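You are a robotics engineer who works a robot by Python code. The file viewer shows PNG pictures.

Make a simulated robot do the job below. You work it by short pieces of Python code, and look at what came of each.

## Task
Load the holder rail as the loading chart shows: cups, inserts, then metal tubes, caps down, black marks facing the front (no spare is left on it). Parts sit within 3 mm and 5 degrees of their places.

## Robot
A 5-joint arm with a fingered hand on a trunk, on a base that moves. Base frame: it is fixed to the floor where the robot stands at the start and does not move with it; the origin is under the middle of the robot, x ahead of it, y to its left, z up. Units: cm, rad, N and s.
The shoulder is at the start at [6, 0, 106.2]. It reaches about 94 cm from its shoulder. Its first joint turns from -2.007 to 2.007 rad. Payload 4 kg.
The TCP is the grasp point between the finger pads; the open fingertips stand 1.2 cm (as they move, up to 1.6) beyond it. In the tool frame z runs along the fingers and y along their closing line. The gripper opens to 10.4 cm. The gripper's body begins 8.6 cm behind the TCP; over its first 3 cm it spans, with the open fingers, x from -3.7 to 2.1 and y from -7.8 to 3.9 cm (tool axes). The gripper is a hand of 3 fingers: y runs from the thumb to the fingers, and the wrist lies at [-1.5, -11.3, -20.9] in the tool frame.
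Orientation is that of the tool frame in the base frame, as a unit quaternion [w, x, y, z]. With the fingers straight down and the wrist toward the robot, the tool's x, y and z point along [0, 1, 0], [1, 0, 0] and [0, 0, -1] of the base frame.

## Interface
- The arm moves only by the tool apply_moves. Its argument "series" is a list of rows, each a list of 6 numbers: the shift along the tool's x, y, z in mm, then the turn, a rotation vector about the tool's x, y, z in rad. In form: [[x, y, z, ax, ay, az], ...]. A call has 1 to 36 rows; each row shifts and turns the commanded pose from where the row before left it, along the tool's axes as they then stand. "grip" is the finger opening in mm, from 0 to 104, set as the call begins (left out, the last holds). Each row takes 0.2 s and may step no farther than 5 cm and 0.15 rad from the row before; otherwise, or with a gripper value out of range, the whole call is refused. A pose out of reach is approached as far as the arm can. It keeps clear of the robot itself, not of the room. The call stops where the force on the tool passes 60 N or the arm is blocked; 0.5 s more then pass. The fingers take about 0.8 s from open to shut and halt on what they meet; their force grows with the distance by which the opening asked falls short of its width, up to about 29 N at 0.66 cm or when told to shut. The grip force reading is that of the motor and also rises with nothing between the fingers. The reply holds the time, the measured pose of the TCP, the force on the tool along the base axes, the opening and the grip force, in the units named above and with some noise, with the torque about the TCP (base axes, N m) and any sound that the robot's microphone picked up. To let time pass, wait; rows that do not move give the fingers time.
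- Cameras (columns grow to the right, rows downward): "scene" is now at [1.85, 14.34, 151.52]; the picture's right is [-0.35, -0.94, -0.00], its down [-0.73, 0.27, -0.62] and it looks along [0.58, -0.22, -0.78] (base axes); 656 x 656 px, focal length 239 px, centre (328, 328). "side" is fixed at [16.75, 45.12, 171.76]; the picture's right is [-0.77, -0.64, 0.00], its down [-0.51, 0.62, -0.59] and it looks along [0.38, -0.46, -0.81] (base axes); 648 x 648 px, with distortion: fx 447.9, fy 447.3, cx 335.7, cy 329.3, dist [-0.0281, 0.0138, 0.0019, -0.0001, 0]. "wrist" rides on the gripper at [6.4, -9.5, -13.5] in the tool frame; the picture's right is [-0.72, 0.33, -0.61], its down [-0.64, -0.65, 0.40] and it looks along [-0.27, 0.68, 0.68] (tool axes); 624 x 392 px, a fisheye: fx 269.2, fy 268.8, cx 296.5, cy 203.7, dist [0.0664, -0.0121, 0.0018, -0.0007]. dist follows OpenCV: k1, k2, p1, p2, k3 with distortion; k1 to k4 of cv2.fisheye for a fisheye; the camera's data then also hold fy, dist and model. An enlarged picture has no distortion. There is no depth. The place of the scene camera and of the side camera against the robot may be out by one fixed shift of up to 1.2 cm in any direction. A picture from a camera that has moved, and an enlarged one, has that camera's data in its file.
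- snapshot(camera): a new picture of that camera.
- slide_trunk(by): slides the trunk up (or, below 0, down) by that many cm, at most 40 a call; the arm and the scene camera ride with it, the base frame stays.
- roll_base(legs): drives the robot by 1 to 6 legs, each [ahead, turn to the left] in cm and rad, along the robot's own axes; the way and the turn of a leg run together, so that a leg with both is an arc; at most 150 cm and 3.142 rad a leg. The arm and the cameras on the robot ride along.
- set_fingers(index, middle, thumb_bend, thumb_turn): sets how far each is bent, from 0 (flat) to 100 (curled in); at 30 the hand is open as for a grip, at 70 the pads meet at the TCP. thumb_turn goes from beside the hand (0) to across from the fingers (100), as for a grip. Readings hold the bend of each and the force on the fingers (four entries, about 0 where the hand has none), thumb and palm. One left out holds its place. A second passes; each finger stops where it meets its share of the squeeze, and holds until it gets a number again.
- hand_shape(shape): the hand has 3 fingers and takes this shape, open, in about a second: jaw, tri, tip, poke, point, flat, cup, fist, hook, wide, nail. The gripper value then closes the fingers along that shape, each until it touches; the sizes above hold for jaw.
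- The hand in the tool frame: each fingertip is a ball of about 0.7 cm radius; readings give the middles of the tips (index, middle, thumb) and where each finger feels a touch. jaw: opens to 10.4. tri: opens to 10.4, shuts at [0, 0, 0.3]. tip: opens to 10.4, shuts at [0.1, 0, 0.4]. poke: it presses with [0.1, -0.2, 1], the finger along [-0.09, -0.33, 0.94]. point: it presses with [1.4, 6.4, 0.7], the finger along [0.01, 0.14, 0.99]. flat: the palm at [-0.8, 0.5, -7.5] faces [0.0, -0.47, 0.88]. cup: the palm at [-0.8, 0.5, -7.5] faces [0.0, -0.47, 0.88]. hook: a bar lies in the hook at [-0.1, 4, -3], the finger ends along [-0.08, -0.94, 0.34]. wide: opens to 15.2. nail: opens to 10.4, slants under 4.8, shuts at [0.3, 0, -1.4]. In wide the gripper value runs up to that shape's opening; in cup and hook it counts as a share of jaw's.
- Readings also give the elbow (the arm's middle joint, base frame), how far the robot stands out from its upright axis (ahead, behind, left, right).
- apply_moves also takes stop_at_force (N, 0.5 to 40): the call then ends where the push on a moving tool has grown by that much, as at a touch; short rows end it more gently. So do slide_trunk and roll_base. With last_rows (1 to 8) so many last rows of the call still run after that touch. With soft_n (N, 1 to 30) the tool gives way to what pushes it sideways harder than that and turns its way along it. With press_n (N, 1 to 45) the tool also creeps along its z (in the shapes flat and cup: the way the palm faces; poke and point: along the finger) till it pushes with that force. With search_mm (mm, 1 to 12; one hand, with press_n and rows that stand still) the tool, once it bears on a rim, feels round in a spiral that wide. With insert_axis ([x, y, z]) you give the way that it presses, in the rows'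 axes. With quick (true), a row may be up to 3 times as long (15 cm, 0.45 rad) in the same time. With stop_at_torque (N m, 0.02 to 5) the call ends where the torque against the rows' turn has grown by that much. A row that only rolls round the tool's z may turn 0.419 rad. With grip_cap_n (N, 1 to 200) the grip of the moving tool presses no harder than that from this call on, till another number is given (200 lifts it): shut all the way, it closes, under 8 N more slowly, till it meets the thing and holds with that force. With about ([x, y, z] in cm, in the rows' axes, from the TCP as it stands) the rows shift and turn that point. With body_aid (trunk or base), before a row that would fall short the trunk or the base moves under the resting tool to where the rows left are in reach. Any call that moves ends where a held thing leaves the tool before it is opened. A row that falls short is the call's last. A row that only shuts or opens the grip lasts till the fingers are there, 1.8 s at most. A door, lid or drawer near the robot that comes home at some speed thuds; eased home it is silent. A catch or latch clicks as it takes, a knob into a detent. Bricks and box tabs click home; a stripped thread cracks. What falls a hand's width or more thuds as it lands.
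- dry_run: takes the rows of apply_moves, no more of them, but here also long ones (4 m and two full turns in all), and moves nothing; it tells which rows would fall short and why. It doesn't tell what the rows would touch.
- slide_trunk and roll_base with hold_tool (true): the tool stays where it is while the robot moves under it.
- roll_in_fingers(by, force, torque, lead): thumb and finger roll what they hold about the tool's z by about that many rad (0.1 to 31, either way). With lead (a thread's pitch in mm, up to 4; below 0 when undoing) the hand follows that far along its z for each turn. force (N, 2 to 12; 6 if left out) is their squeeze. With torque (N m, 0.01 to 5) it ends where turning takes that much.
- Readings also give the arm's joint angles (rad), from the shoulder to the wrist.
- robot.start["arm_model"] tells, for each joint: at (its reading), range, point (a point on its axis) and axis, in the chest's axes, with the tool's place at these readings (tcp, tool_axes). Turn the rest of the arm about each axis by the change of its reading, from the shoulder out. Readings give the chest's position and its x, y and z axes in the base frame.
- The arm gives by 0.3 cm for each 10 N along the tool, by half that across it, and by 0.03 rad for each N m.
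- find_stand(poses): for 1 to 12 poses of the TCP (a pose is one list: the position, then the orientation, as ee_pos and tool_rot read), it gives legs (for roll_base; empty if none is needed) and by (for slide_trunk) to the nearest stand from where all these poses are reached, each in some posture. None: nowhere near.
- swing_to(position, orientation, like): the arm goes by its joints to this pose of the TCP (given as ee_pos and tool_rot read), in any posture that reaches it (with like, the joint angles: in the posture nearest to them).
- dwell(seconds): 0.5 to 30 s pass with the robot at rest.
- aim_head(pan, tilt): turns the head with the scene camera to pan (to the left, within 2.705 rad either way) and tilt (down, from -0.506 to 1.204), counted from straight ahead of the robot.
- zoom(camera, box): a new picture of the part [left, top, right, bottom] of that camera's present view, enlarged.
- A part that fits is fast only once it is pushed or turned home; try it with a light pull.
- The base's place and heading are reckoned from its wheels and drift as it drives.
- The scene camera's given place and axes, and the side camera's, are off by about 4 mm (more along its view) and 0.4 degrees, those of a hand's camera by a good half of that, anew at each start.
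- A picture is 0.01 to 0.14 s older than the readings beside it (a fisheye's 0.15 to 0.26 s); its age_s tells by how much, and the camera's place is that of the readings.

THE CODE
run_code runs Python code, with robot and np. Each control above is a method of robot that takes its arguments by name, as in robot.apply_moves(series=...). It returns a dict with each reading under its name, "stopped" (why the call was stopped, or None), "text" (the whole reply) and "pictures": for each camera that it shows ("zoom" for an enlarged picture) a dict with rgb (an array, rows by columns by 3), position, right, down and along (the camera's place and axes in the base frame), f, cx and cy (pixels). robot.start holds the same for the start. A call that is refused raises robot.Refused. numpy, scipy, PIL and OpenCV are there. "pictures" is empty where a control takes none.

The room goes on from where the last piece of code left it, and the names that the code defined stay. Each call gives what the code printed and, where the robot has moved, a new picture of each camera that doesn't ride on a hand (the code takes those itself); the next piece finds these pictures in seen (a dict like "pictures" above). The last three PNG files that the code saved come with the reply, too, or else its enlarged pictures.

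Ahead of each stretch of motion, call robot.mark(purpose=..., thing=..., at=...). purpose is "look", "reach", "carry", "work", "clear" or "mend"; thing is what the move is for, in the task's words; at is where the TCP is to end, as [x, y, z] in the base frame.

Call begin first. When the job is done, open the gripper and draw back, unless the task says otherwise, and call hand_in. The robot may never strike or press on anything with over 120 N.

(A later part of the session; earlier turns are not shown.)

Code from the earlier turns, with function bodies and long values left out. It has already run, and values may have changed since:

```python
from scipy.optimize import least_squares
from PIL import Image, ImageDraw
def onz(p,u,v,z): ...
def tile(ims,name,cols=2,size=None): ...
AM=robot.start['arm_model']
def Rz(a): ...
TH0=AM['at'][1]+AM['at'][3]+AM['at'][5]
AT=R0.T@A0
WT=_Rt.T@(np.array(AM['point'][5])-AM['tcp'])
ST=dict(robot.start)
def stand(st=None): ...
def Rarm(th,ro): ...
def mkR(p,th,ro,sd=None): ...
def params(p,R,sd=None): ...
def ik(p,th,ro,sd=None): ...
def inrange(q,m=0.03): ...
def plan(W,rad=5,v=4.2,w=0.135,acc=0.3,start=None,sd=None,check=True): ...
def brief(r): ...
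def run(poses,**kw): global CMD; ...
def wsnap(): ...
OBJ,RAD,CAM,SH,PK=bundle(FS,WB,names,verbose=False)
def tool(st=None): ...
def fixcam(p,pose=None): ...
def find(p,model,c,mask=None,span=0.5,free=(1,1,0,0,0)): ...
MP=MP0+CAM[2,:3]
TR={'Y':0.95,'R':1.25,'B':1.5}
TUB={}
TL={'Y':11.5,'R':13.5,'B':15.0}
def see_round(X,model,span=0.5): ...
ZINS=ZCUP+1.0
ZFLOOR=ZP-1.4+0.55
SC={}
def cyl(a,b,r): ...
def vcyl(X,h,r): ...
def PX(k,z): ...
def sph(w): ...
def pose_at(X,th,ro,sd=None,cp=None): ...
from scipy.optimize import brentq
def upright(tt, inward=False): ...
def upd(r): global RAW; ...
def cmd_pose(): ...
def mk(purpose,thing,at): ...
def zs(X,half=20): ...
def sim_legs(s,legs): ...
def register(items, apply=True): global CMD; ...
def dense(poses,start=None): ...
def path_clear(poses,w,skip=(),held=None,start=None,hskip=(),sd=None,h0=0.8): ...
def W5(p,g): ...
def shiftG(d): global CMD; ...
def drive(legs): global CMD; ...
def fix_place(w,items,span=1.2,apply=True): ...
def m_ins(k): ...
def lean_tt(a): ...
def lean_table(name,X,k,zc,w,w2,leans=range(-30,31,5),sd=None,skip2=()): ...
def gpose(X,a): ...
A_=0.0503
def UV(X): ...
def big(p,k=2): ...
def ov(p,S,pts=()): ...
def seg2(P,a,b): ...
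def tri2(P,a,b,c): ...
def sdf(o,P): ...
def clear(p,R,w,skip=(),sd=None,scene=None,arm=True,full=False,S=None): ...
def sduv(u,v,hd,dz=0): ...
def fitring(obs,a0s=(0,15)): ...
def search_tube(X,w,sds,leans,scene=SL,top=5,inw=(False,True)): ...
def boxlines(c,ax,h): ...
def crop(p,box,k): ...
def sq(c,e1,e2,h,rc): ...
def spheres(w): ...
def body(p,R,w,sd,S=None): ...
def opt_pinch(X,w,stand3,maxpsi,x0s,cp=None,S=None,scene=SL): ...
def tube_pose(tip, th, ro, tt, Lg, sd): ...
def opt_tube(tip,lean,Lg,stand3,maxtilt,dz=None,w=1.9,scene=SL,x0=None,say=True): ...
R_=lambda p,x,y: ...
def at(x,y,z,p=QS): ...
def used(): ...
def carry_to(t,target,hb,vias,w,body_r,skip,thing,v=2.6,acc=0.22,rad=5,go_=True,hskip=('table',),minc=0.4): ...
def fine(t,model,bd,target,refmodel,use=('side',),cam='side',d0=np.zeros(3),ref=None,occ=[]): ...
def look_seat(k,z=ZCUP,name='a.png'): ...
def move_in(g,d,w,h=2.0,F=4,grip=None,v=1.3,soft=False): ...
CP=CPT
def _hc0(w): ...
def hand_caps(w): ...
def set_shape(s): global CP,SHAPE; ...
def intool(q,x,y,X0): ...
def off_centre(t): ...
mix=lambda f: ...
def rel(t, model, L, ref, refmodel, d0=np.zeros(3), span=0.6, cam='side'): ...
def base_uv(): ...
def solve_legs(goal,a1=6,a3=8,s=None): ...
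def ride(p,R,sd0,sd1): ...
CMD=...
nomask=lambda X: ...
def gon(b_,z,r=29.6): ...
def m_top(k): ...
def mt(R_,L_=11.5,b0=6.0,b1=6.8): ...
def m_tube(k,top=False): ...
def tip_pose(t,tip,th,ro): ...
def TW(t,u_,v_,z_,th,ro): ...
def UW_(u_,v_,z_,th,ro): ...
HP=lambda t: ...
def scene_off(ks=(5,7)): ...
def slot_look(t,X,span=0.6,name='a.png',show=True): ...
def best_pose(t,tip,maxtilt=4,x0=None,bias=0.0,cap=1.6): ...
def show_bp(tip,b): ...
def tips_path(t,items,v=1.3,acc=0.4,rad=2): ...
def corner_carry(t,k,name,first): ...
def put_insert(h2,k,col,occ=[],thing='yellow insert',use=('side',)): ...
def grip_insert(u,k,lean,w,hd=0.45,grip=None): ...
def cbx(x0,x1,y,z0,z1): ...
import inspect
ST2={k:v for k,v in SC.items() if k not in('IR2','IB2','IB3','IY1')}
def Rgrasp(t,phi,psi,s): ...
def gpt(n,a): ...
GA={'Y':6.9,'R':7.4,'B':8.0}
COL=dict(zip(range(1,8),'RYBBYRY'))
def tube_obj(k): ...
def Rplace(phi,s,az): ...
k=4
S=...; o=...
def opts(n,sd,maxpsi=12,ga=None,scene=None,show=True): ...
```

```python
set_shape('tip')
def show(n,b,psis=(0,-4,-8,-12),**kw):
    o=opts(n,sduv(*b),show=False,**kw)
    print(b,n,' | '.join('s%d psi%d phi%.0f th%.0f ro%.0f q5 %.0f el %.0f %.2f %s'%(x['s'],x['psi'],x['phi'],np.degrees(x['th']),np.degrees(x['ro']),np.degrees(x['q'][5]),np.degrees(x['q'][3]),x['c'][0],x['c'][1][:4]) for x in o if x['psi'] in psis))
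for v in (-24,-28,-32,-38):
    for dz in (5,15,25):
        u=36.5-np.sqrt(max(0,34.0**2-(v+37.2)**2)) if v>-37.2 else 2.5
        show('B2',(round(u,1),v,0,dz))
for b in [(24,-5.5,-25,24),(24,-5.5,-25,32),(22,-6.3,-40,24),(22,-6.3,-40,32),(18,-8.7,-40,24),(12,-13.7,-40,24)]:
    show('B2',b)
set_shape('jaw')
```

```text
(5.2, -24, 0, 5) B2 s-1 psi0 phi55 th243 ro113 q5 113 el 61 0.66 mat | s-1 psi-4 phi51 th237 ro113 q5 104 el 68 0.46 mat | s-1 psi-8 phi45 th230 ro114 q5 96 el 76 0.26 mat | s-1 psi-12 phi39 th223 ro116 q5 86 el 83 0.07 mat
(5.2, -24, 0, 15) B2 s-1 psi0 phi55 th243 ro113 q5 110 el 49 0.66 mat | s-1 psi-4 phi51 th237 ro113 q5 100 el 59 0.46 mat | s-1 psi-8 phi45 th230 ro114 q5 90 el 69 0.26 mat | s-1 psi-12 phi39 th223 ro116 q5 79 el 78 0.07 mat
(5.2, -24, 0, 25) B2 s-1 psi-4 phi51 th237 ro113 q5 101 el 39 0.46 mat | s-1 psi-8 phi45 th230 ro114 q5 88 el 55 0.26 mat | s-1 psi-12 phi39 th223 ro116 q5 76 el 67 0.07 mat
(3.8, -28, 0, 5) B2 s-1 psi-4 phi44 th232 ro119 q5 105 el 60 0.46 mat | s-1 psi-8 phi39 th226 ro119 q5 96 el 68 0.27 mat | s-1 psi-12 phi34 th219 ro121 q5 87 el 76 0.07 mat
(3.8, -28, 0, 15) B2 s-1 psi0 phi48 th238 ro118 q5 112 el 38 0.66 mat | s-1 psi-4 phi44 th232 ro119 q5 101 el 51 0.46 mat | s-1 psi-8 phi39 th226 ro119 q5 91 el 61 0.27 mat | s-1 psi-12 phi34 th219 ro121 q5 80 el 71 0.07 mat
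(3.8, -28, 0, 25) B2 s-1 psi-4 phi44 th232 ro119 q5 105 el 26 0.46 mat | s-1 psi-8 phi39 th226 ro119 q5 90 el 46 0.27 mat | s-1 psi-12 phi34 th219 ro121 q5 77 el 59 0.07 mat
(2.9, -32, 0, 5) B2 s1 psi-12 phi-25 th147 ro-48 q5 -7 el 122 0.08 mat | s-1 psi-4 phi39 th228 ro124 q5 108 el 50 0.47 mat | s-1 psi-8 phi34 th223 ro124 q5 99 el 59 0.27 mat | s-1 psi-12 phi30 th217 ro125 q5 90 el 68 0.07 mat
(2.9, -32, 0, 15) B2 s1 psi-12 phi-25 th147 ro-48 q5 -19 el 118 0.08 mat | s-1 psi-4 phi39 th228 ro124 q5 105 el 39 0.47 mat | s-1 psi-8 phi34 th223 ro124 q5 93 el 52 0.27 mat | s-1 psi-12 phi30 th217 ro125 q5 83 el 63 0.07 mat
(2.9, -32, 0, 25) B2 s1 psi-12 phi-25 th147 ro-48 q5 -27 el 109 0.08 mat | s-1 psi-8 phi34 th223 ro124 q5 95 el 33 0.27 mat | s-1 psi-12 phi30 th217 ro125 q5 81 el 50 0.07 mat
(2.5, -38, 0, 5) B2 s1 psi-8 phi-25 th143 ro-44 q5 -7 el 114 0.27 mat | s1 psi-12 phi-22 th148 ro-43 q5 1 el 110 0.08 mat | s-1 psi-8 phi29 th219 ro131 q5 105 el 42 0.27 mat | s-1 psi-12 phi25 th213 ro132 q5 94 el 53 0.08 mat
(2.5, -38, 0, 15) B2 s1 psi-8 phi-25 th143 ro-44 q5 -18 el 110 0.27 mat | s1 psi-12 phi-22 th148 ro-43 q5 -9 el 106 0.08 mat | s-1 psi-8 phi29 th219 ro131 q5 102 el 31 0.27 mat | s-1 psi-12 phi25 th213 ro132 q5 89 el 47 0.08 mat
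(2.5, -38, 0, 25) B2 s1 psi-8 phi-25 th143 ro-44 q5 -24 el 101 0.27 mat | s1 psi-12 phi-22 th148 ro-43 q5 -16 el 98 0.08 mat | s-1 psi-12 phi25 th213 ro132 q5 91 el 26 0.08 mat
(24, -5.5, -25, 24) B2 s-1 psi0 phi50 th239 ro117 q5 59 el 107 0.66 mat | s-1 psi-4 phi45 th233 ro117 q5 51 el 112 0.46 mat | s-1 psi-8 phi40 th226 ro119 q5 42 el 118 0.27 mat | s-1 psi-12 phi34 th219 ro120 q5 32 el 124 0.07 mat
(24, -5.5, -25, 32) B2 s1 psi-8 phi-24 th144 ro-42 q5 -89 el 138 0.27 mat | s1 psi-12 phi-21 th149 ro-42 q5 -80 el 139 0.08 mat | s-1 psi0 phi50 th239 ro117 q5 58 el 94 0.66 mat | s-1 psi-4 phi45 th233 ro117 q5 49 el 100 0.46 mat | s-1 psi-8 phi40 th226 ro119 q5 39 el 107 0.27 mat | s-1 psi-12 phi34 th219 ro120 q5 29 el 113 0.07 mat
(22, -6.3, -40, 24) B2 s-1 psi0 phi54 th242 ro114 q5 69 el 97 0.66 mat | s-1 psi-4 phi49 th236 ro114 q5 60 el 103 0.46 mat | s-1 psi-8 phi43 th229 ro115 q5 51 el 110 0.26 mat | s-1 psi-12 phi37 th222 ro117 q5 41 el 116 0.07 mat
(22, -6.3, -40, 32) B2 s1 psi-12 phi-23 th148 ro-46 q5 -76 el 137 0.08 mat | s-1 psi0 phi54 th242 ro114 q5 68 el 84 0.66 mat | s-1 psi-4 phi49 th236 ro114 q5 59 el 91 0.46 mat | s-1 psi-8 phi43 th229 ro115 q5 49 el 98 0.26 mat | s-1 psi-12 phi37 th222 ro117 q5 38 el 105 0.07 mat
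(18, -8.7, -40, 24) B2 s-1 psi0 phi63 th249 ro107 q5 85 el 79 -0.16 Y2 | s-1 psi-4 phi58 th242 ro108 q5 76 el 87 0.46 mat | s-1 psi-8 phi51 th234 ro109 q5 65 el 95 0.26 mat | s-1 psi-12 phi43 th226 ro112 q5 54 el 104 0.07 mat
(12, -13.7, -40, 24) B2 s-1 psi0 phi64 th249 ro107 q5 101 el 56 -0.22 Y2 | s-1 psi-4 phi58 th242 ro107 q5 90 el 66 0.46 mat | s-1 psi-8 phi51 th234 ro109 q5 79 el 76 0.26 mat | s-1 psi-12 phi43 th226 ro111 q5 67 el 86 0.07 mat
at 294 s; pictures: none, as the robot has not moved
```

```python
def chk(n,k,b,sc,psis=(0,-4),ga=None,phi=None):
    sd=sduv(*b);ga=ga or GA[n[0]];w=2*TR[n[0]]+0.8
    os_=[o for o in opts(n,sd,show=False,scene=sc,ga=ga) if o['psi'] in psis]
    for o in os_:
        ph=np.radians(o['phi'] if phi is None else phi);tt=np.array([o['s']*np.cos(ph),0,np.sin(ph)]);th,ro=upright(tt)
        cs=[]
        for dz in (0,3,6.5):
            p,R=pose_at(PX(k,ZFLOOR+ga+dz),th,ro,sd);cs.append(clear(p,R,w,(n,'cup%d'%k,'P%d'%k),sd,sc)[:2] if inrange(ik(p,th,ro,sd)) else 'X')
        print(n,'->',k,'s%d psi%d phi%.0f th%.0f ro%.0f'%(o['s'],o['psi'],o['phi'],np.degrees(o['th']),np.degrees(o['ro'])),np.degrees(o['q'][[0,1,3,5]]).round(),clear(o['p'],o['R'],2*TR[n[0]]+1.3,(n,'table','mat'),sd,sc)[:2],o['c'][0],'| place',cs)
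    sc.pop(n);sc['T%d'%k]=tube_obj(k)
bA=(3.3,-29.5,10,22);bL=(3.5,20,-10,12)
set_shape('jaw');sdA=sduv(*bA)
for n,k in (('IY1',2),('IB2',3),('IB3',4),('IR2',6)):
    print(n);lean_table(n,OBJ[n]-[0,0,0.45],k,ZINS-0.45,5.6,5.0,leans=(-10,0,10),sd=sdA)
    th,ro=upright(lean_tt(0));p,R=pose_at(OBJ[n]-[0,0,0.45],th,ro,sdA);print('  q',np.degrees(ik(p,th,ro,sdA)).round())
set_shape('tip');sc=dict(ST2)
chk('B1',3,bA,sc);chk('B2',4,bA,sc);chk('R2',6,bA,sc);chk('R1',1,bA,sc)
chk('Y2',5,bL,sc,ga=7.2);chk('Y3',7,bL,sc,ga=7.2,phi=20)
set_shape('jaw')
```

```text
IY1
-10 [142.  16.] pick (0.87, 'R2', (0.6, 3.5, 0.4)) | place (2.77, 'cup1', (0.6, 3.2, 0.4))
0 [143.   0.] pick (0.72, 'R2', (0.6, 3.5, 0.4)) | place (1.93, 'cup1', (0.7, 3.6, -0.2))
10 [142. -16.] pick (0.62, 'R2', (0.6, 3.5, 0.4)) | place (0.78, 'cup1', (0.8, 4.1, -1.2))
  q [ 13.  55.   0. 121.   0. -34.   0.]
IB2
-10 [142.  16.] pick (0.15, 'B1', (-1.1, 3.5, 0.4)) | place (3.1, 'cup2', (0.6, 3.2, 0.4))
0 [143.   0.] pick (0.22, 'B1', (-1.1, 3.5, 0.4)) | place (2.3, 'cup2', (0.6, 3.2, 0.4))
10 [142. -16.] pick (0.07, 'B1', (0.6, 3.5, 0.4)) | place (1.51, 'cup2', (0.7, 3.4, 0.1))
  q [ -7.  55.   0. 128.   0. -40.   0.]
IB3
-10 [142.  16.] pick (2.13, 'Y3', (0.0, -3.5, 0.3)) | place (3.39, 'cup3', (0.6, 3.2, 0.4))
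0 [143.   0.] pick (1.74, 'Y3', (0.0, -3.5, 0.3)) | place (2.59, 'cup3', (0.6, 3.2, 0.4))
10 [142. -16.] pick (1.62, 'Y3', (0.0, -3.5, 0.3)) | place (1.79, 'cup3', (0.7, 3.4, 0.1))
  q [ 19.  59.   0. 107.   0. -22.   0.]
IR2
-10 [142.  16.] pick (2.6, 'blue table', (-1.1, 3.5, 0.4)) | place (3.25, 'cup7', (-1.1, 3.4, 0.1))
0 [143.   0.] pick (2.63, 'Y3', (0.6, 3.5, 0.4)) | place (3.17, 'cup5', (0.6, 3.2, 0.4))
10 [142. -16.] pick (2.54, 'Y3', (0.6, 3.5, 0.4)) | place (2.16, 'cup5', (0.8, 4.1, -1.2))
  q [ 25.  57.   0. 144.   0. -58.   0.]
B1 -> 3 s1 psi0 phi-6 th217 ro170 [-10.  75.  68.  74.] (4.11, 'R2') 0.77 | place [(0.89, 'cup2'), (3.49, 'cup2'), (5.57, 'Y1')]
B1 -> 3 s1 psi-4 phi-5 th213 ro170 [-10.  72.  74.  67.] (4.09, 'B3') 0.57 | place [(0.93, 'cup2'), (3.53, 'cup2'), (5.6, 'Y1')]
B1 -> 3 s-1 psi0 phi8 th142 ro-12 [ -8.  60. 120. -37.] (4.2, 'B3') 0.76 | place [(0.47, 'cup4'), (3.05, 'cup4'), (6.43, 'cup4')]
B1 -> 3 s-1 psi-4 phi7 th146 ro-12 [ -8.  59. 118. -30.] (4.25, 'B3') 0.56 | place [(0.39, 'cup4'), (2.94, 'cup4'), (6.31, 'cup4')]
B2 -> 4 s-1 psi-4 phi44 th232 ro118 [-35.  96.  31. 106.] (5.26, 'Y2') 0.46 | place [(2.91, 'cup5'), (3.7, 'T3'), (3.7, 'T3')]
R2 -> 6 s-1 psi0 phi25 th136 ro-38 [  4.  62. 120. -46.] (4.43, 'R3') 0.5 | place [(1.06, 'cup7'), (4.06, 'cup7'), (7.56, 'cup7')]
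R2 -> 6 s-1 psi-4 phi23 th141 ro-37 [  4.  61. 119. -38.] (4.59, 'R3') 0.32 | place [(0.91, 'cup7'), (3.91, 'cup7'), (7.41, 'cup7')]
R1 -> 1 s-1 psi0 phi47 th123 ro-61 [-36.  89.  49. -15.] (3.71, 'rail') 0.49 | place [(1.67, 'T3'), (1.89, 'T3'), (3.85, 'T3')]
R1 -> 1 s-1 psi-4 phi43 th129 ro-61 [-36.  90.  45.  -6.] (3.81, 'rail') 0.31 | place [(1.39, 'T3'), (1.44, 'T3'), (3.16, 'T3')]
Y2 -> 5 s1 psi0 phi-8 th218 ro168 [-10.  62.  79.  77.] (2.51, 'T1') 0.21 | place [(-2.34, 'T4'), (-2.34, 'T4'), (-1.99, 'T4')]
Y2 -> 5 s1 psi-4 phi-7 th214 ro168 [-10.  59.  84.  71.] (3.36, 'T1') 0.05 | place [(-2.35, 'T4'), (-2.35, 'T4'), (-2.0, 'T4')]
Y2 -> 5 s-1 psi0 phi9 th142 ro-14 [ -8.  42. 130. -30.] (3.75, 'IB1') 0.21 | place [(1.21, 'T6'), (1.21, 'T6'), (1.38, 'T6')]
Y2 -> 5 s-1 psi-4 phi8 th146 ro-14 [ -8.  42. 127. -23.] (3.6, 'IB1') 0.05 | place [(1.22, 'T6'), (1.22, 'T6'), (1.38, 'T6')]
at 294 s; pictures: none, as the robot has not moved
```

```python
print({k:ST[k] for k in ST if 'out' in k or 'stand' in k or 'reach' in k}, list(ST.keys()))
s0=base_uv();print(s0)
def fl(x):
    legs=[(-x[0],-s0[2]),(-x[1],0),(-x[2],np.pi/2),(-x[3],0),(-8,np.radians(-80))];return legs
def err(x):
    P=sim_legs(s0,fl(x));return [P[79,0]-36.5,P[79,1]-64.0,P[119,0]-0.0,P[-1,1]+30.8]
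x=least_squares(err,[14,22,57,50]).x;legs=fl(x);P=sim_legs(s0,legs);print(np.round(legs,2),P[39::40])
print('legs',[np.hypot(P[:,0]-a,P[:,1]-b).min().round(1) for a,b in((36.5,27),(36.5,-37.2),(36.5,-43))],'bar',P[P[:,0]>36.5,1].min(),'max u',P[:,0].max())
sd0=stand();sd1=(sd0[0]+[0,0,14],sd0[1]);p1=CMD[0]+[0,0,14];th,ro,_=params(*CMD)
az=sd0[1]-np.radians(38);pf=sd1[0]+[36*np.cos(az),36*np.sin(az),0];pf[2]=108
Rf=mkR(pf,TH0,0,sd1);print(UV(pf),np.degrees(ik(pf,TH0,0,sd1)).round())
poses=plan([[*pf,TH0,0]],start=(p1,CMD[1]),sd=sd1);path_clear(poses,5,start=(p1,CMD[1]),sd=sd1)
o=[]
for u_,v_,h_ in P[::5]:
    sd=sduv(u_,v_,np.degrees(h_),22);p,R=ride(pf,Rf,sd1,sd);o.append(clear(p,R,5.6,sd=sd)[:2])
print(sorted(o)[:4])
```

```text
{'stands out': [58.8, 28.6, 32.6, 51.7], "joints allow a turn about the tool's z of": [0.0, 0.0]} ['stopped', 'text', 'clock', 'ee_pos', 'tool_rot', 'contact_force', 'ft_torque', 'grip_width', 'grip_force', 'shape', 'bend', 'finger forces', 'fingertips', 'joint angles', 'elbow', 'trunk travel left (down, up)', 'robot x, y, heading', 'stands out', 'chest position', 'chest axes', 'head pan, tilt', 'pictures', 'arm_model', "joints allow a turn about the tool's z of", 'mean force', 'stopped in row 6', 'stopped in row 5', 'stopped in row 12', 'stopped in row 4', 'stopped in row 2', 'stopped in row 11']
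[72.78 58.9  -0.9 ]
[[-12.09   0.9 ]
 [-25.77   0.  ]
 [-57.33   1.57]
 [-52.66   0.  ]
 [ -8.    -1.4 ]] [[ 62.27  64.     0.  ]
 [ 36.5   64.     0.  ]
 [ -0.    27.5    1.57]
 [ -0.   -25.16   1.57]
 [ -4.73 -30.8    0.17]]
legs [36.5, 38.2, 40.1] bar 59.13587779177141 max u 72.58979129332755
[ 76.64  18.19 108.  ] [ 40.   9.   0. 151.   0. -17.   0.]
Traceback (most recent call last):
  File "code191", line 13, in <module>
    poses=plan([[*pf,TH0,0]],start=(p1,CMD[1]),sd=sd1);path_clear(poses,5,start=(p1,CMD[1]),sd=sd1)
  File "code11", line 35, in plan
    if not inrange(q,0.0): raise Exception('out of range %s %s'%(x,q))
                           ^^^^^^^^^^^^^^^^^^^^^^^^^^^^^^^^^^^^^^^^^^^
Exception: out of range [ 75.31  19.68 107.81   2.49   0.01] [ 0.72  0.21  0.    2.57  0.   -0.28  0.01]
at 294 s; pictures: none, as the robot has not moved
```

```python
def fl(x): return [(-x[0],np.radians(40)),(-x[1],0),(-x[2],np.pi/2-s0[2]-np.radians(40)),(-x[3],0),(-8,np.radians(-80))]
def err(x):
    P=sim_legs(s0,fl(x));return [x[0]-10,x[2]-36.5*np.radians(101.6),P[119,0]-0.0,P[-1,1]+30.8]
x=least_squares(err,[14,22,57,50]).x;legs=fl(x);P=sim_legs(s0,legs);print(np.round(legs,2),P[39::40])
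print('legs',[np.hypot(P[:,0]-a,P[:,1]-b).min().round(1) for a,b in((36.5,27),(36.5,-37.2),(36.5,-43))])
print(SC['chart'])
for da,dist,z in((40,42,108),(48,42,108),(40,42,112)):
    az=sd0[1]-np.radians(da);pf=sd1[0]+[dist*np.cos(az),dist*np.sin(az),0];pf[2]=z
    Rf=mkR(pf,TH0,0,sd1);print(UV(pf),np.degrees(ik(pf,TH0,0,sd1)).round())
    poses=plan([[*pf,TH0,0]],start=(p1,CMD[1]),sd=sd1);path_clear(poses,5,start=(p1,CMD[1]),sd=sd1)
    o=[]
    for u_,v_,h_ in P[::4]:
        sd=sduv(u_,v_,np.degrees(h_),22);p,R=ride(pf,Rf,sd1,sd);o.append(clear(p,R,5.6,sd=sd)[:2])
    print(sorted(o)[:4],UV(p))
```

```text
[[-10.     0.7 ]
 [-21.02   0.  ]
 [-64.72   1.78]
 [-57.82   0.  ]
 [ -8.    -1.4 ]] [[ 64.45  64.06  -0.21]
 [ 43.87  68.34  -0.21]
 [  0.    32.66   1.57]
 [  0.   -25.16   1.57]
 [ -4.73 -30.8    0.17]]
legs [36.5, 38.2, 40.1]
('chart',)
[ 75.2   12.21 108.  ] [ 42.  16.   0. 140.   0. -13.   0.]
9 rows; clearance []
Traceback (most recent call last):
  File "code192", line 11, in <module>
    poses=plan([[*pf,TH0,0]],start=(p1,CMD[1]),sd=sd1);path_clear(poses,5,start=(p1,CMD[1]),sd=sd1)
                                                       ~~~~~~~~~~^^^^^^^^^^^^^^^^^^^^^^^^^^^^^^^^^^
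  File "code54", line 26, in path_clear
    b=sorted(best.items(),key=lambda x:x[1][0])[:6];print(len(poses),'rows; clearance',b);return b[0][1][0]
                                                                                                 ~^^^
IndexError: list index out of range
at 294 s; pictures: none, as the robot has not moved
```

```python
def path_clear(poses,w,skip=(),held=None,start=None,hskip=(),sd=None,h0=0.8):
    best={};D=dense(poses,start);z0=(start or CMD)[0]
    for i,(p,R) in enumerate(D):
        cs=clear(p,R,w,skip,sd,full=True)
        if cs[0]==-99: print('out of reach',p);return -99
        for c in cs:
            if c[0]<best.get(c[1],(99,))[0]: best[c[1]]=(c[0],c[2],'%d/%d'%(i+1,len(D)))
        if held is not None and np.linalg.norm(p-z0)>h0:
            Q=p+held@R.T
            for n,o in SC.items():
                if n in skip or n in hskip: continue
                d=round(float(sdf(o,Q).min()),2)
                if d<best.get('held-'+n,(9,))[0]: best['held-'+n]=(d,'%d/%d'%(i+1,len(D)))
    b=sorted(best.items(),key=lambda x:x[1][0])[:6];print(len(poses),'rows; clearance',b);return b[0][1][0]
for da,dist,z in((40,42,108),(48,42,108),(40,42,112)):
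    az=sd0[1]-np.radians(da);pf=sd1[0]+[dist*np.cos(az),dist*np.sin(az),0];pf[2]=z
    Rf=mkR(pf,TH0,0,sd1);print(UV(pf),np.degrees(ik(pf,TH0,0,sd1)).round())
    poses=plan([[*pf,TH0,0]],start=(p1,CMD[1]),sd=sd1);path_clear(poses,5,start=(p1,CMD[1]),sd=sd1)
    o=[]
    for u_,v_,h_ in P[::2]:
        sd=sduv(u_,v_,np.degrees(h_),22);p,R=ride(pf,Rf,sd1,sd);o.append(clear(p,R,5.6,sd=sd)[:2])
    print(sorted(o)[:4],UV(p))
```

```text
[ 75.2   12.21 108.  ] [ 42.  16.   0. 140.   0. -13.   0.]
9 rows; clearance [('cup5', (12.58, (-1.1, 3.2, 0.4), '1/26')), ('chart', (12.89, (0.6, 3.2, 0.4), '26/26')), ('cup4', (13.63, (0.0, -3.2, 0.3), '1/26')), ('cup6', (13.79, (-1.1, 3.2, 0.4), '1/26')), ('strutL', (13.82, (0.6, 3.2, 0.4), '24/26')), ('cup3', (14.3, (0.0, -3.2, 0.3), '7/26'))]
[(2.16, 'chart'), (2.44, 'chart'), (2.54, 'chart'), (3.07, 'chart')] [ 38.41 -49.23 108.05]
[ 69.37  12.8  108.  ] [ 50.  16.   0. 140.   0. -13.   0.]
9 rows; clearance [('Y1', (12.53, (-1.1, 3.2, 0.4), '26/26')), ('cup5', (12.59, (-1.1, 3.2, 0.4), '1/26')), ('cup4', (13.63, (0.0, -3.2, 0.3), '1/26')), ('cup6', (13.8, (-1.1, 3.2, 0.4), '1/26')), ('cup3', (14.24, (0.0, -3.2, 0.3), '7/26')), ('cup1', (14.55, (0.0, -3.2, 0.3), '21/26'))]
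[(4.21, 'chart'), (4.32, 'chart'), (4.5, 'chart'), (4.8, 'chart')] [ 35.31 -54.2  108.05]
[ 75.2   12.21 112.  ] [ 42.   9.   0. 140.   0.  -5.   0.]
9 rows; clearance [('cup5', (12.74, (-1.1, 3.2, 0.4), '1/29')), ('cup4', (13.79, (0.0, -3.2, 0.3), '1/29')), ('cup6', (13.94, (-1.1, 3.2, 0.4), '1/29')), ('chart', (14.85, (0.6, 3.2, 0.4), '29/29')), ('cup3', (15.13, (0.0, -3.2, 0.3), '4/29')), ('strutL', (15.59, (0.6, 3.2, 0.4), '26/29'))]
[(3.82, 'chart'), (3.83, 'chart'), (4.31, 'chart'), (4.36, 'chart')] [ 38.41 -49.23 112.05]
at 294 s; pictures: none, as the robot has not moved
```

```python
def fl(x): return [(-22,np.radians(40)),(-x[0],0),(-x[1],np.pi/2-s0[2]-np.radians(40)),(-x[2],0),(-8,np.radians(-80))]
def err(x):
    P=sim_legs(s0,fl(x));return [x[1]-38*np.radians(101.6),P[119,0]-0.0,P[-1,1]+30.8]
x=least_squares(err,[10,60,50]).x;legs=fl(x);P=sim_legs(s0,legs);print(np.round(legs,2),P[39::40])
print('legs',[np.hypot(P[:,0]-a,P[:,1]-b).min().round(1) for a,b in((36.5,27),(36.5,-37.2),(36.5,-43))])
az=sd0[1]-np.radians(43);pf=sd1[0]+[43*np.cos(az),43*np.sin(az),0];pf[2]=108;Rf=mkR(pf,TH0,0,sd1)
o=[]
for u_,v_,h_ in P[::2]:
    sd=sduv(u_,v_,np.degrees(h_),22);p,R=ride(pf,Rf,sd1,sd);o.append(clear(p,R,5.6,sd=sd)[:2])
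print(sorted(o)[:3],UV(p))
assert sorted(o)[0][0]>7
mk('clear','yellow insert',pf)
r=upd(robot.slide_trunk(by=14));brief(r);CMD=cmd_pose();print(CMD[0],tool()[0],stand())
assert not r['stopped']
poses=plan([[*pf,TH0,0]],v=4.5);c=path_clear(poses,5);assert c>5
r=run(poses,grip=56)
```

```text
[[-22.     0.7 ]
 [ -8.96   0.  ]
 [-67.38   1.78]
 [-60.09   0.  ]
 [ -8.    -1.4 ]] [[ 54.45  70.25  -0.21]
 [ 45.68  72.07  -0.21]
 [  0.    34.93   1.57]
 [  0.   -25.16   1.57]
 [ -4.73 -30.8    0.17]]
legs [36.5, 38.2, 40.1]
[(8.27, 'chart'), (8.32, 'chart'), (8.47, 'chart')] [ 38.19 -51.66 108.05]
t 296.1 stop None p [73.17, -6.77, 105.6] F [-0.5, -0.3, -0.2] T [0.0, 0.0, 0.04] w 4.92 gf 0.0
[ 71.42  -8.18 105.6 ] [ 71.43  -8.32 105.62] (array([ 73.74,  57.74, 128.03]), -0.8531015712405583)
8 rows; clearance [('cup5', (12.62, (-1.1, 3.2, 0.4), '1/26')), ('cup4', (13.67, (0.0, -3.2, 0.3), '1/26')), ('cup6', (13.88, (-1.1, 3.2, 0.4), '1/26')), ('cup3', (14.31, (0.0, -3.2, 0.3), '7/26')), ('Y1', (14.61, (-1.1, 3.2, 0.4), '26/26')), ('cup1', (14.73, (0.0, -3.2, 0.3), '22/26'))]
t 298.9 stop None p [73.67, 16.27, 108.21] F [0.8, -1.0, 0.2] T [0.0, 0.02, -0.01] w 5.49 gf 0.1
at 299 s; pictures: scene, side
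```

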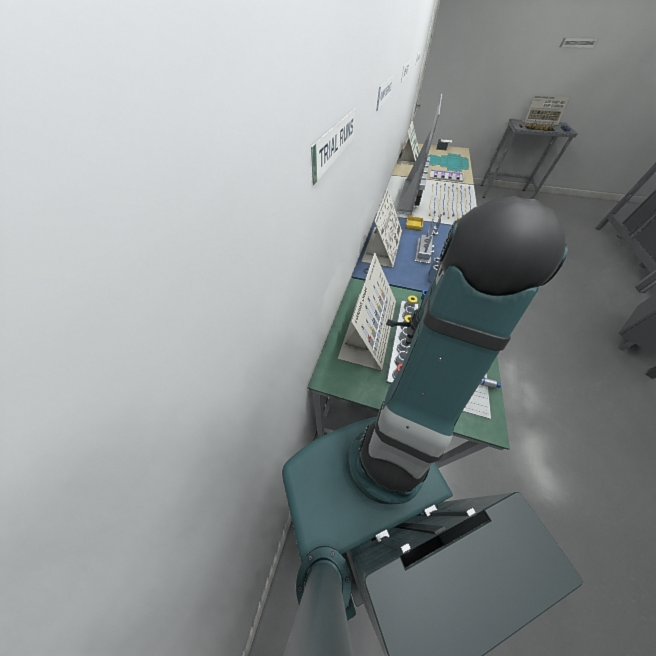

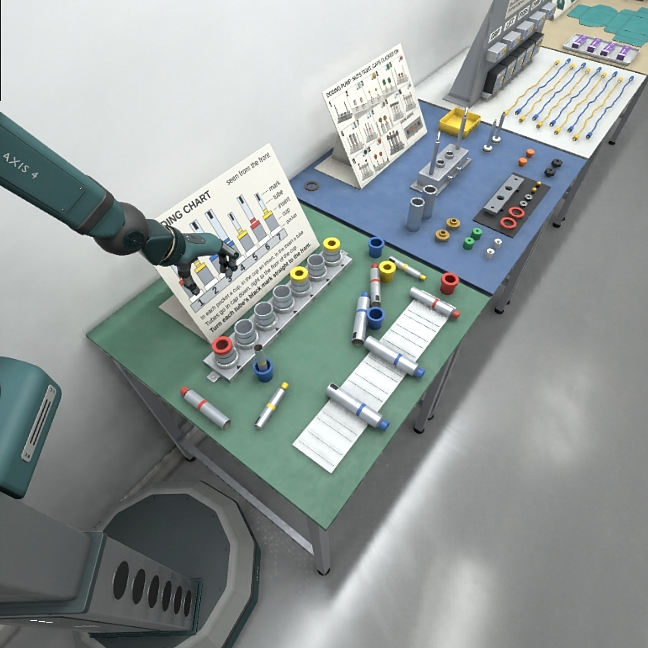

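```python
s0=base_uv();x=least_squares(err,[10,60,50]).x;legs=fl(x);print(np.round(legs,2))
mk('reach','red insert',OBJ['IR2']+[-6,-12,20])
r=drive(legs);print(base_uv())
if not r['stopped']:
    r=upd(robot.aim_head(pan=0.0,tilt=0.95))
```

```text
[[-22.     0.7 ]
 [ -9.02   0.  ]
 [-67.38   1.78]
 [-59.87   0.  ]
 [ -8.    -1.4 ]]
t 312.4 stop None p [49.01, -47.75, 108.22] F [-0.6, 0.5, 0.0] T [0.0, 0.0, 0.02] w 5.49 gf 0.1
chest [  1.9 -31.9 127.8] 0.302
[  0.34 -31.97   0.25]
at 314 s; pictures: scene, side
```

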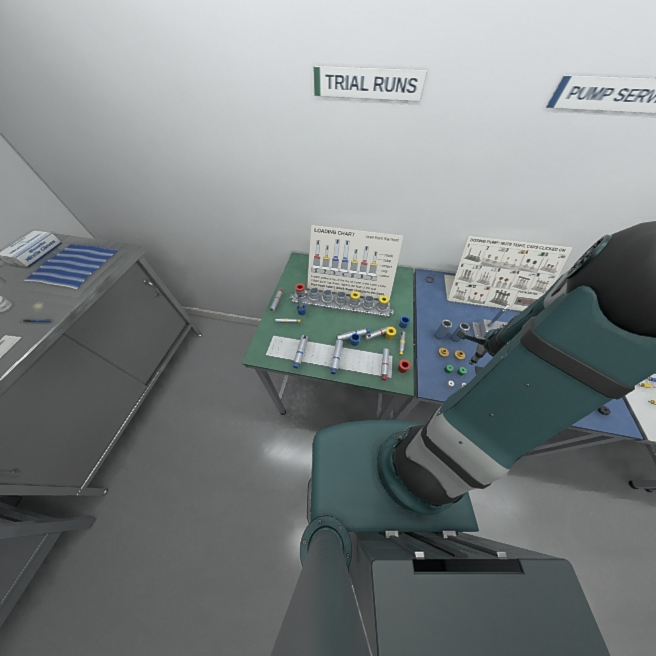

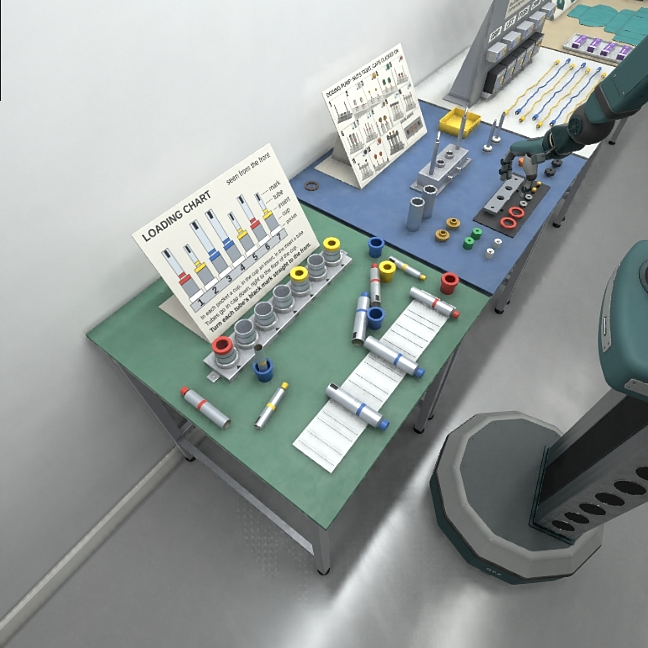

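```python
items=[('c1',PX(1,ZINS),m_ins('R')[:4]),('c5',PX(5,ZINS),m_ins('Y')[:4]),('c7',PX(7,ZINS),m_ins('Y')[:4]),('IB3',OBJ['IB3'],m_ins('B')),('IR2',OBJ['IR2'],m_ins('R')),('IY1',OBJ['IY1'],m_ins('Y'))]
ims=[];it=[]
for n,X,m in items:
    q=zs(X-[0,0,1],18);u=find(q,m,X,span=2.5);print(n,u['c']-X,u['good'],u['tot']);ims+=u['ims'];it.append((u['c'],X,1))
tile(ims,'b.png',3,420)
register(it,False)
w=fixcam(wsnap());Image.fromarray(big(w,2)['rgb'] if isinstance(big(w,2),dict) else big(w,2)).save('c.png')
```

```text
c1 [1.25 2.56 0.  ] 89 170
c5 [-1.38  2.5   0.  ] 112 170
c7 [-0.61  2.03  0.  ] 121 170
IB3 [2.55 0.17 0.  ] 75 215
IR2 [2.49 2.36 0.  ] 85 215
IY1 [ 1.74 -2.52  0.  ] 109 215
shift [-1.01 -1.18] turn -0.0311 res [ 1.38  1.14 -2.07  1.13 -1.72  0.62  1.05 -1.12  1.03  1.77  0.33 -3.55]
at 314 s; pictures: b.png, c.png
```

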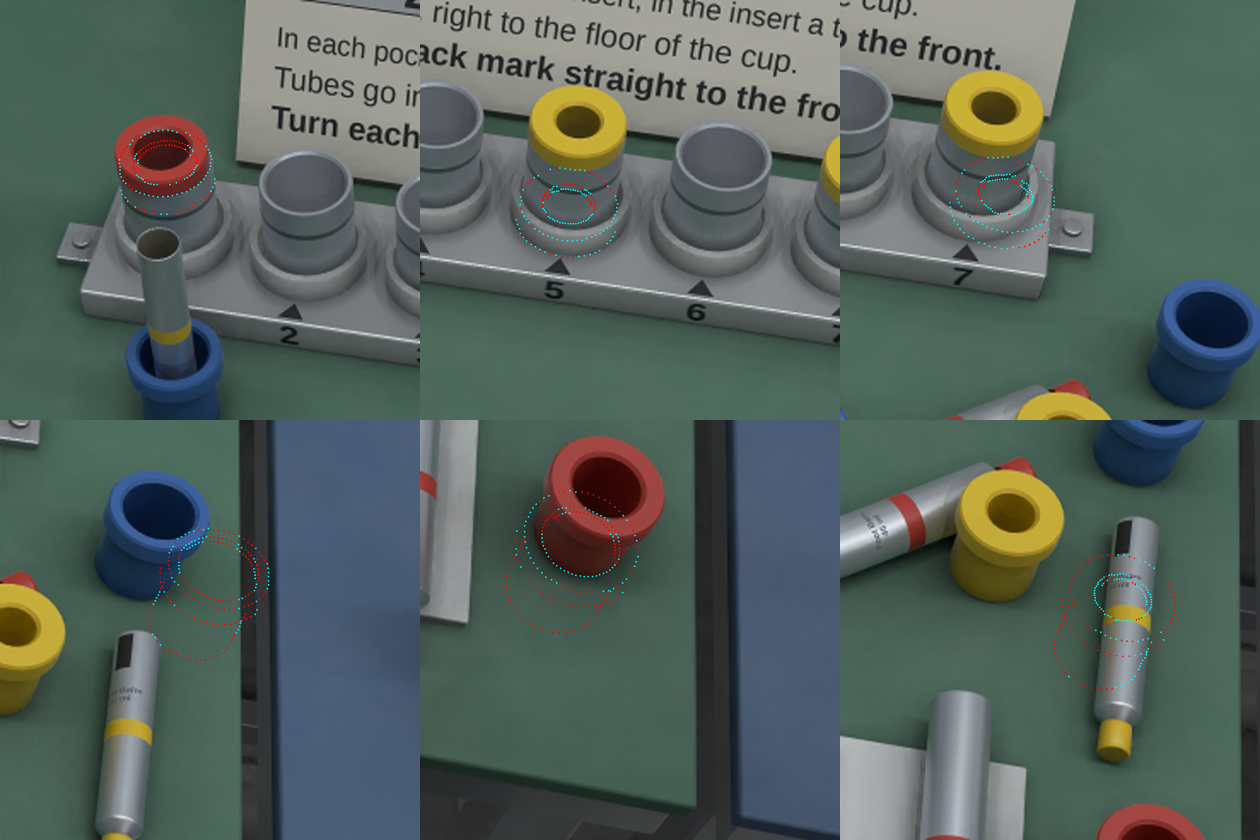

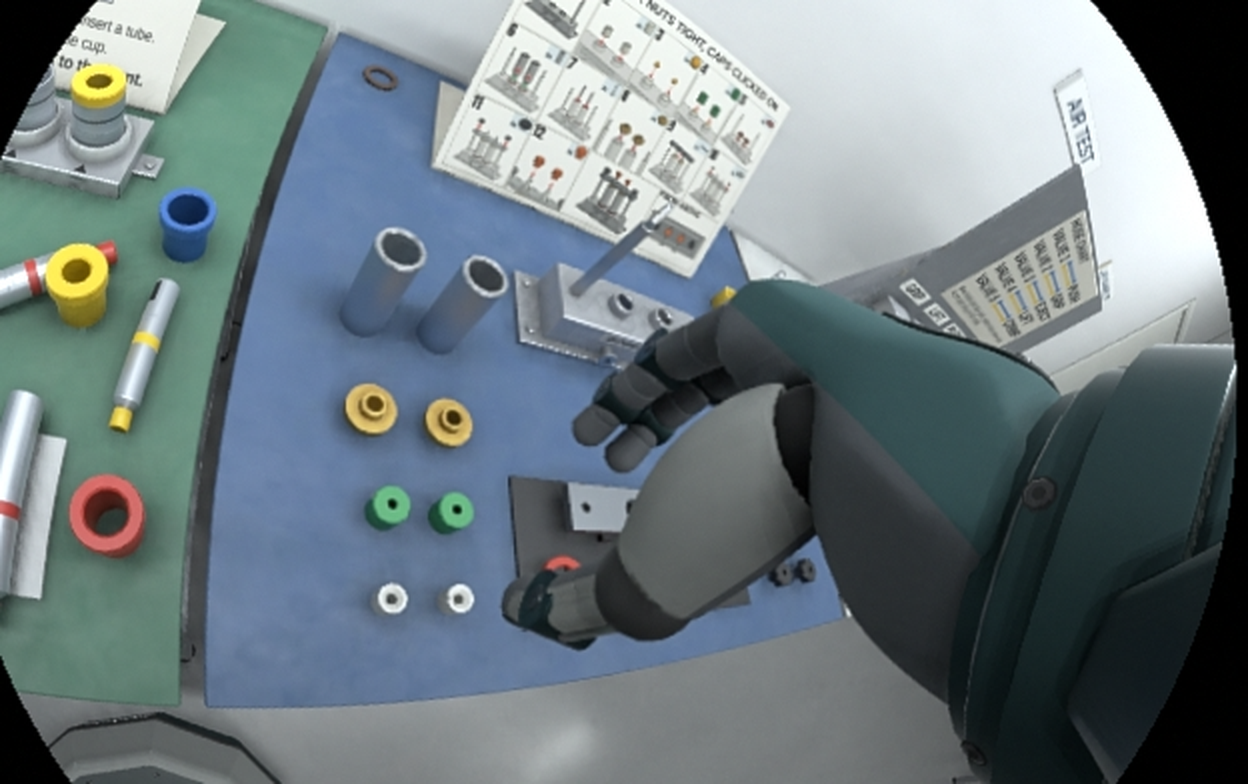

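```python
px={'c1':(163,150),'c5':(158,121),'c7':(153,104),'IB3':(160,90),'IR2':(187,63),'IY1':(171,93)}
it=[]
for n,X,m in items:
    q=zs(X-[0,0,1],18);k=q['rgb'].shape[0]/420;Y=onz(q,px[n][0]*k,px[n][1]*k,X[2]);print(n,Y-X);it.append((Y,X,1))
register(it,True);print(base_uv(),np.degrees(base_uv()[2]))
ims=[];it=[]
for n,X,m in items:
    q=zs(X-[0,0,1],12);u=find(q,m,X,span=0.8);print(n,u['c']-X,u['good'],u['tot']);ims+=u['ims'];it.append((u['c'],X,1))
tile(ims,'b.png',3,420)
register(it,True);print(base_uv(),np.degrees(base_uv()[2]))
w=fixcam(wsnap());fix_place(w,[items[i] for i in (2,3,4,5)],apply=False)
```

```text
c1 [2.01 2.98 0.  ]
c5 [3.57 3.29 0.  ]
c7 [4.43 3.43 0.  ]
IB3 [4.99 2.94 0.  ]
IR2 [5.25 1.73 0.  ]
IY1 [4.59 2.49 0.  ]
shift [-4.14 -2.81] turn -0.0579 res [-0.08 -0.16 -0.04  0.03  0.07  0.1  -0.01 -0.02  0.15  0.05 -0.1  -0.01]
[ -4.62 -30.7    0.19] 11.120537227245487
c1 [ 0.05 -0.04  0.  ] 170 170
c5 [0.06 0.01 0.  ] 170 170
c7 [-0.    0.01  0.  ] 170 170
IB3 [ 0.05 -0.01  0.  ] 212 215
IR2 [0.07 0.01 0.  ] 211 215
IY1 [ 0.04 -0.05  0.  ] 212 215
shift [-0.04  0.01] turn 0.0001 res [ 0.   -0.03  0.01  0.02 -0.05  0.02  0.01 -0.    0.02  0.02 -0.01 -0.04]
[ -4.66 -30.69   0.19] 11.125931896891165
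c7 [-0.55 -0.06 -0.32] 170 170
IB3 [-0.58 -0.08 -0.2 ] 210 215
IR2 [-0.58 -0.07  0.02] 199 215
IY1 [-0.58 -0.11 -0.2 ] 211 215
shift [0.57 0.08] turn 0.0 res [ 0.02  0.02 -0.01  0.   -0.01  0.01 -0.01 -0.03]
dz -0.17530275390517502
at 314 s; pictures: b.png, a.png
```

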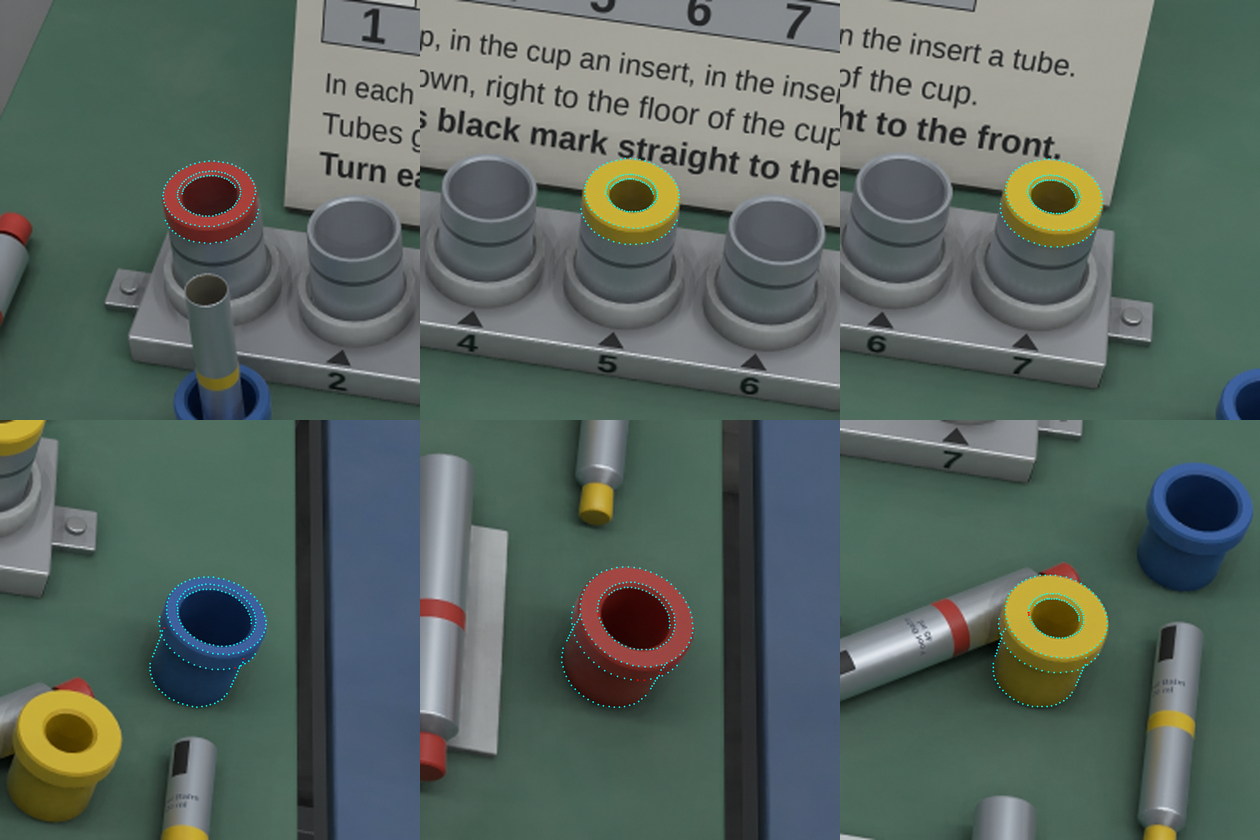

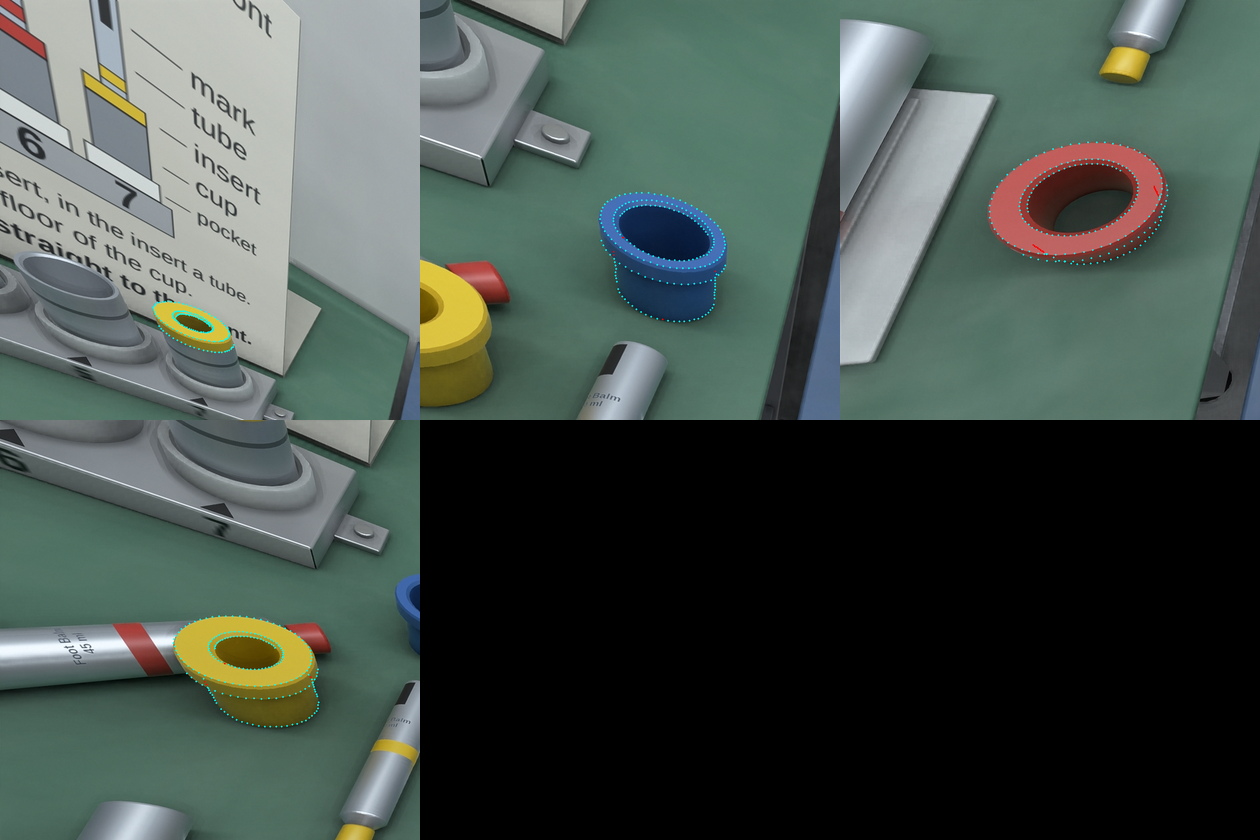

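```python
mk('reach','red insert',OBJ['IR2']-[0,0,0.45])
s_before=base_uv();r=drive([(8.0,0)]);print(base_uv(),sim_legs(s_before,[(8,0)])[-1])
it=[]
for n,X,m in items:
    q=zs(X-[0,0,1],12);u=find(q,m,X,span=0.8);print(n,u['c']-X,u['good'],u['tot'])
    if u['good']>0.8*u['tot']: it.append((u['c'],X,1))
register(it,True);print(base_uv())
shiftG([0.25,0.03,0])
g=gpose(OBJ['IR2']-[0,0,0.45],0);print(np.degrees(g['q']))
poses=plan([W5(g['p']+[1.5,-2,10],g),W5(g['p']+[0,0,2.8],g)],v=4.2,rad=6);c=path_clear(poses,5.6)
if c>1: r=run(poses);u=see_round(OBJ['IR2'],m_ins('R'),span=0.8)
```

```text
t 315.2 stop None p [56.71, -45.35, 108.14] F [-0.1, -0.8, 0.3] T [0.03, 0.01, 0.05] w 5.49 gf 0.0
chest [  4.7 -29.  128. ] 0.246
[  3.21 -29.2    0.2 ] [  3.19 -29.15   0.19]
c1 [-0.06  0.05  0.  ] 170 170
c5 [-0.01  0.11  0.  ] 170 170
c7 [-0.04  0.12  0.  ] 170 170
IB3 [0.05 0.07 0.  ] 212 215
IR2 [0.07 0.05 0.  ] 212 215
IY1 [0.01 0.01 0.  ] 212 215
shift [-0.   -0.07] turn -0.0021 res [ 0.01 -0.03  0.01  0.03 -0.05  0.03  0.01 -0.    0.03  0.02 -0.01 -0.05]
[  3.18 -29.14   0.19]
[ 26.57  56.4    0.   144.03   0.   -57.44   0.  ]
Traceback (most recent call last):
  File "code198", line 11, in <module>
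    poses=plan([W5(g['p']+[1.5,-2,10],g),W5(g['p']+[0,0,2.8],g)],v=4.2,rad=6);c=path_clear(poses,5.6)
  File "code11", line 35, in plan
    if not inrange(q,0.0): raise Exception('out of range %s %s'%(x,q))
                           ^^^^^^^^^^^^^^^^^^^^^^^^^^^^^^^^^^^^^^^^^^^
Exception: out of range [ 46.16 -40.69 102.37   2.5    0.  ] [ 0.64  0.41  0.    2.57  0.   -0.48  0.  ]
at 315 s; pictures: scene, side, 924_zoom.png, 926_zoom.png, 928_zoom.png
```

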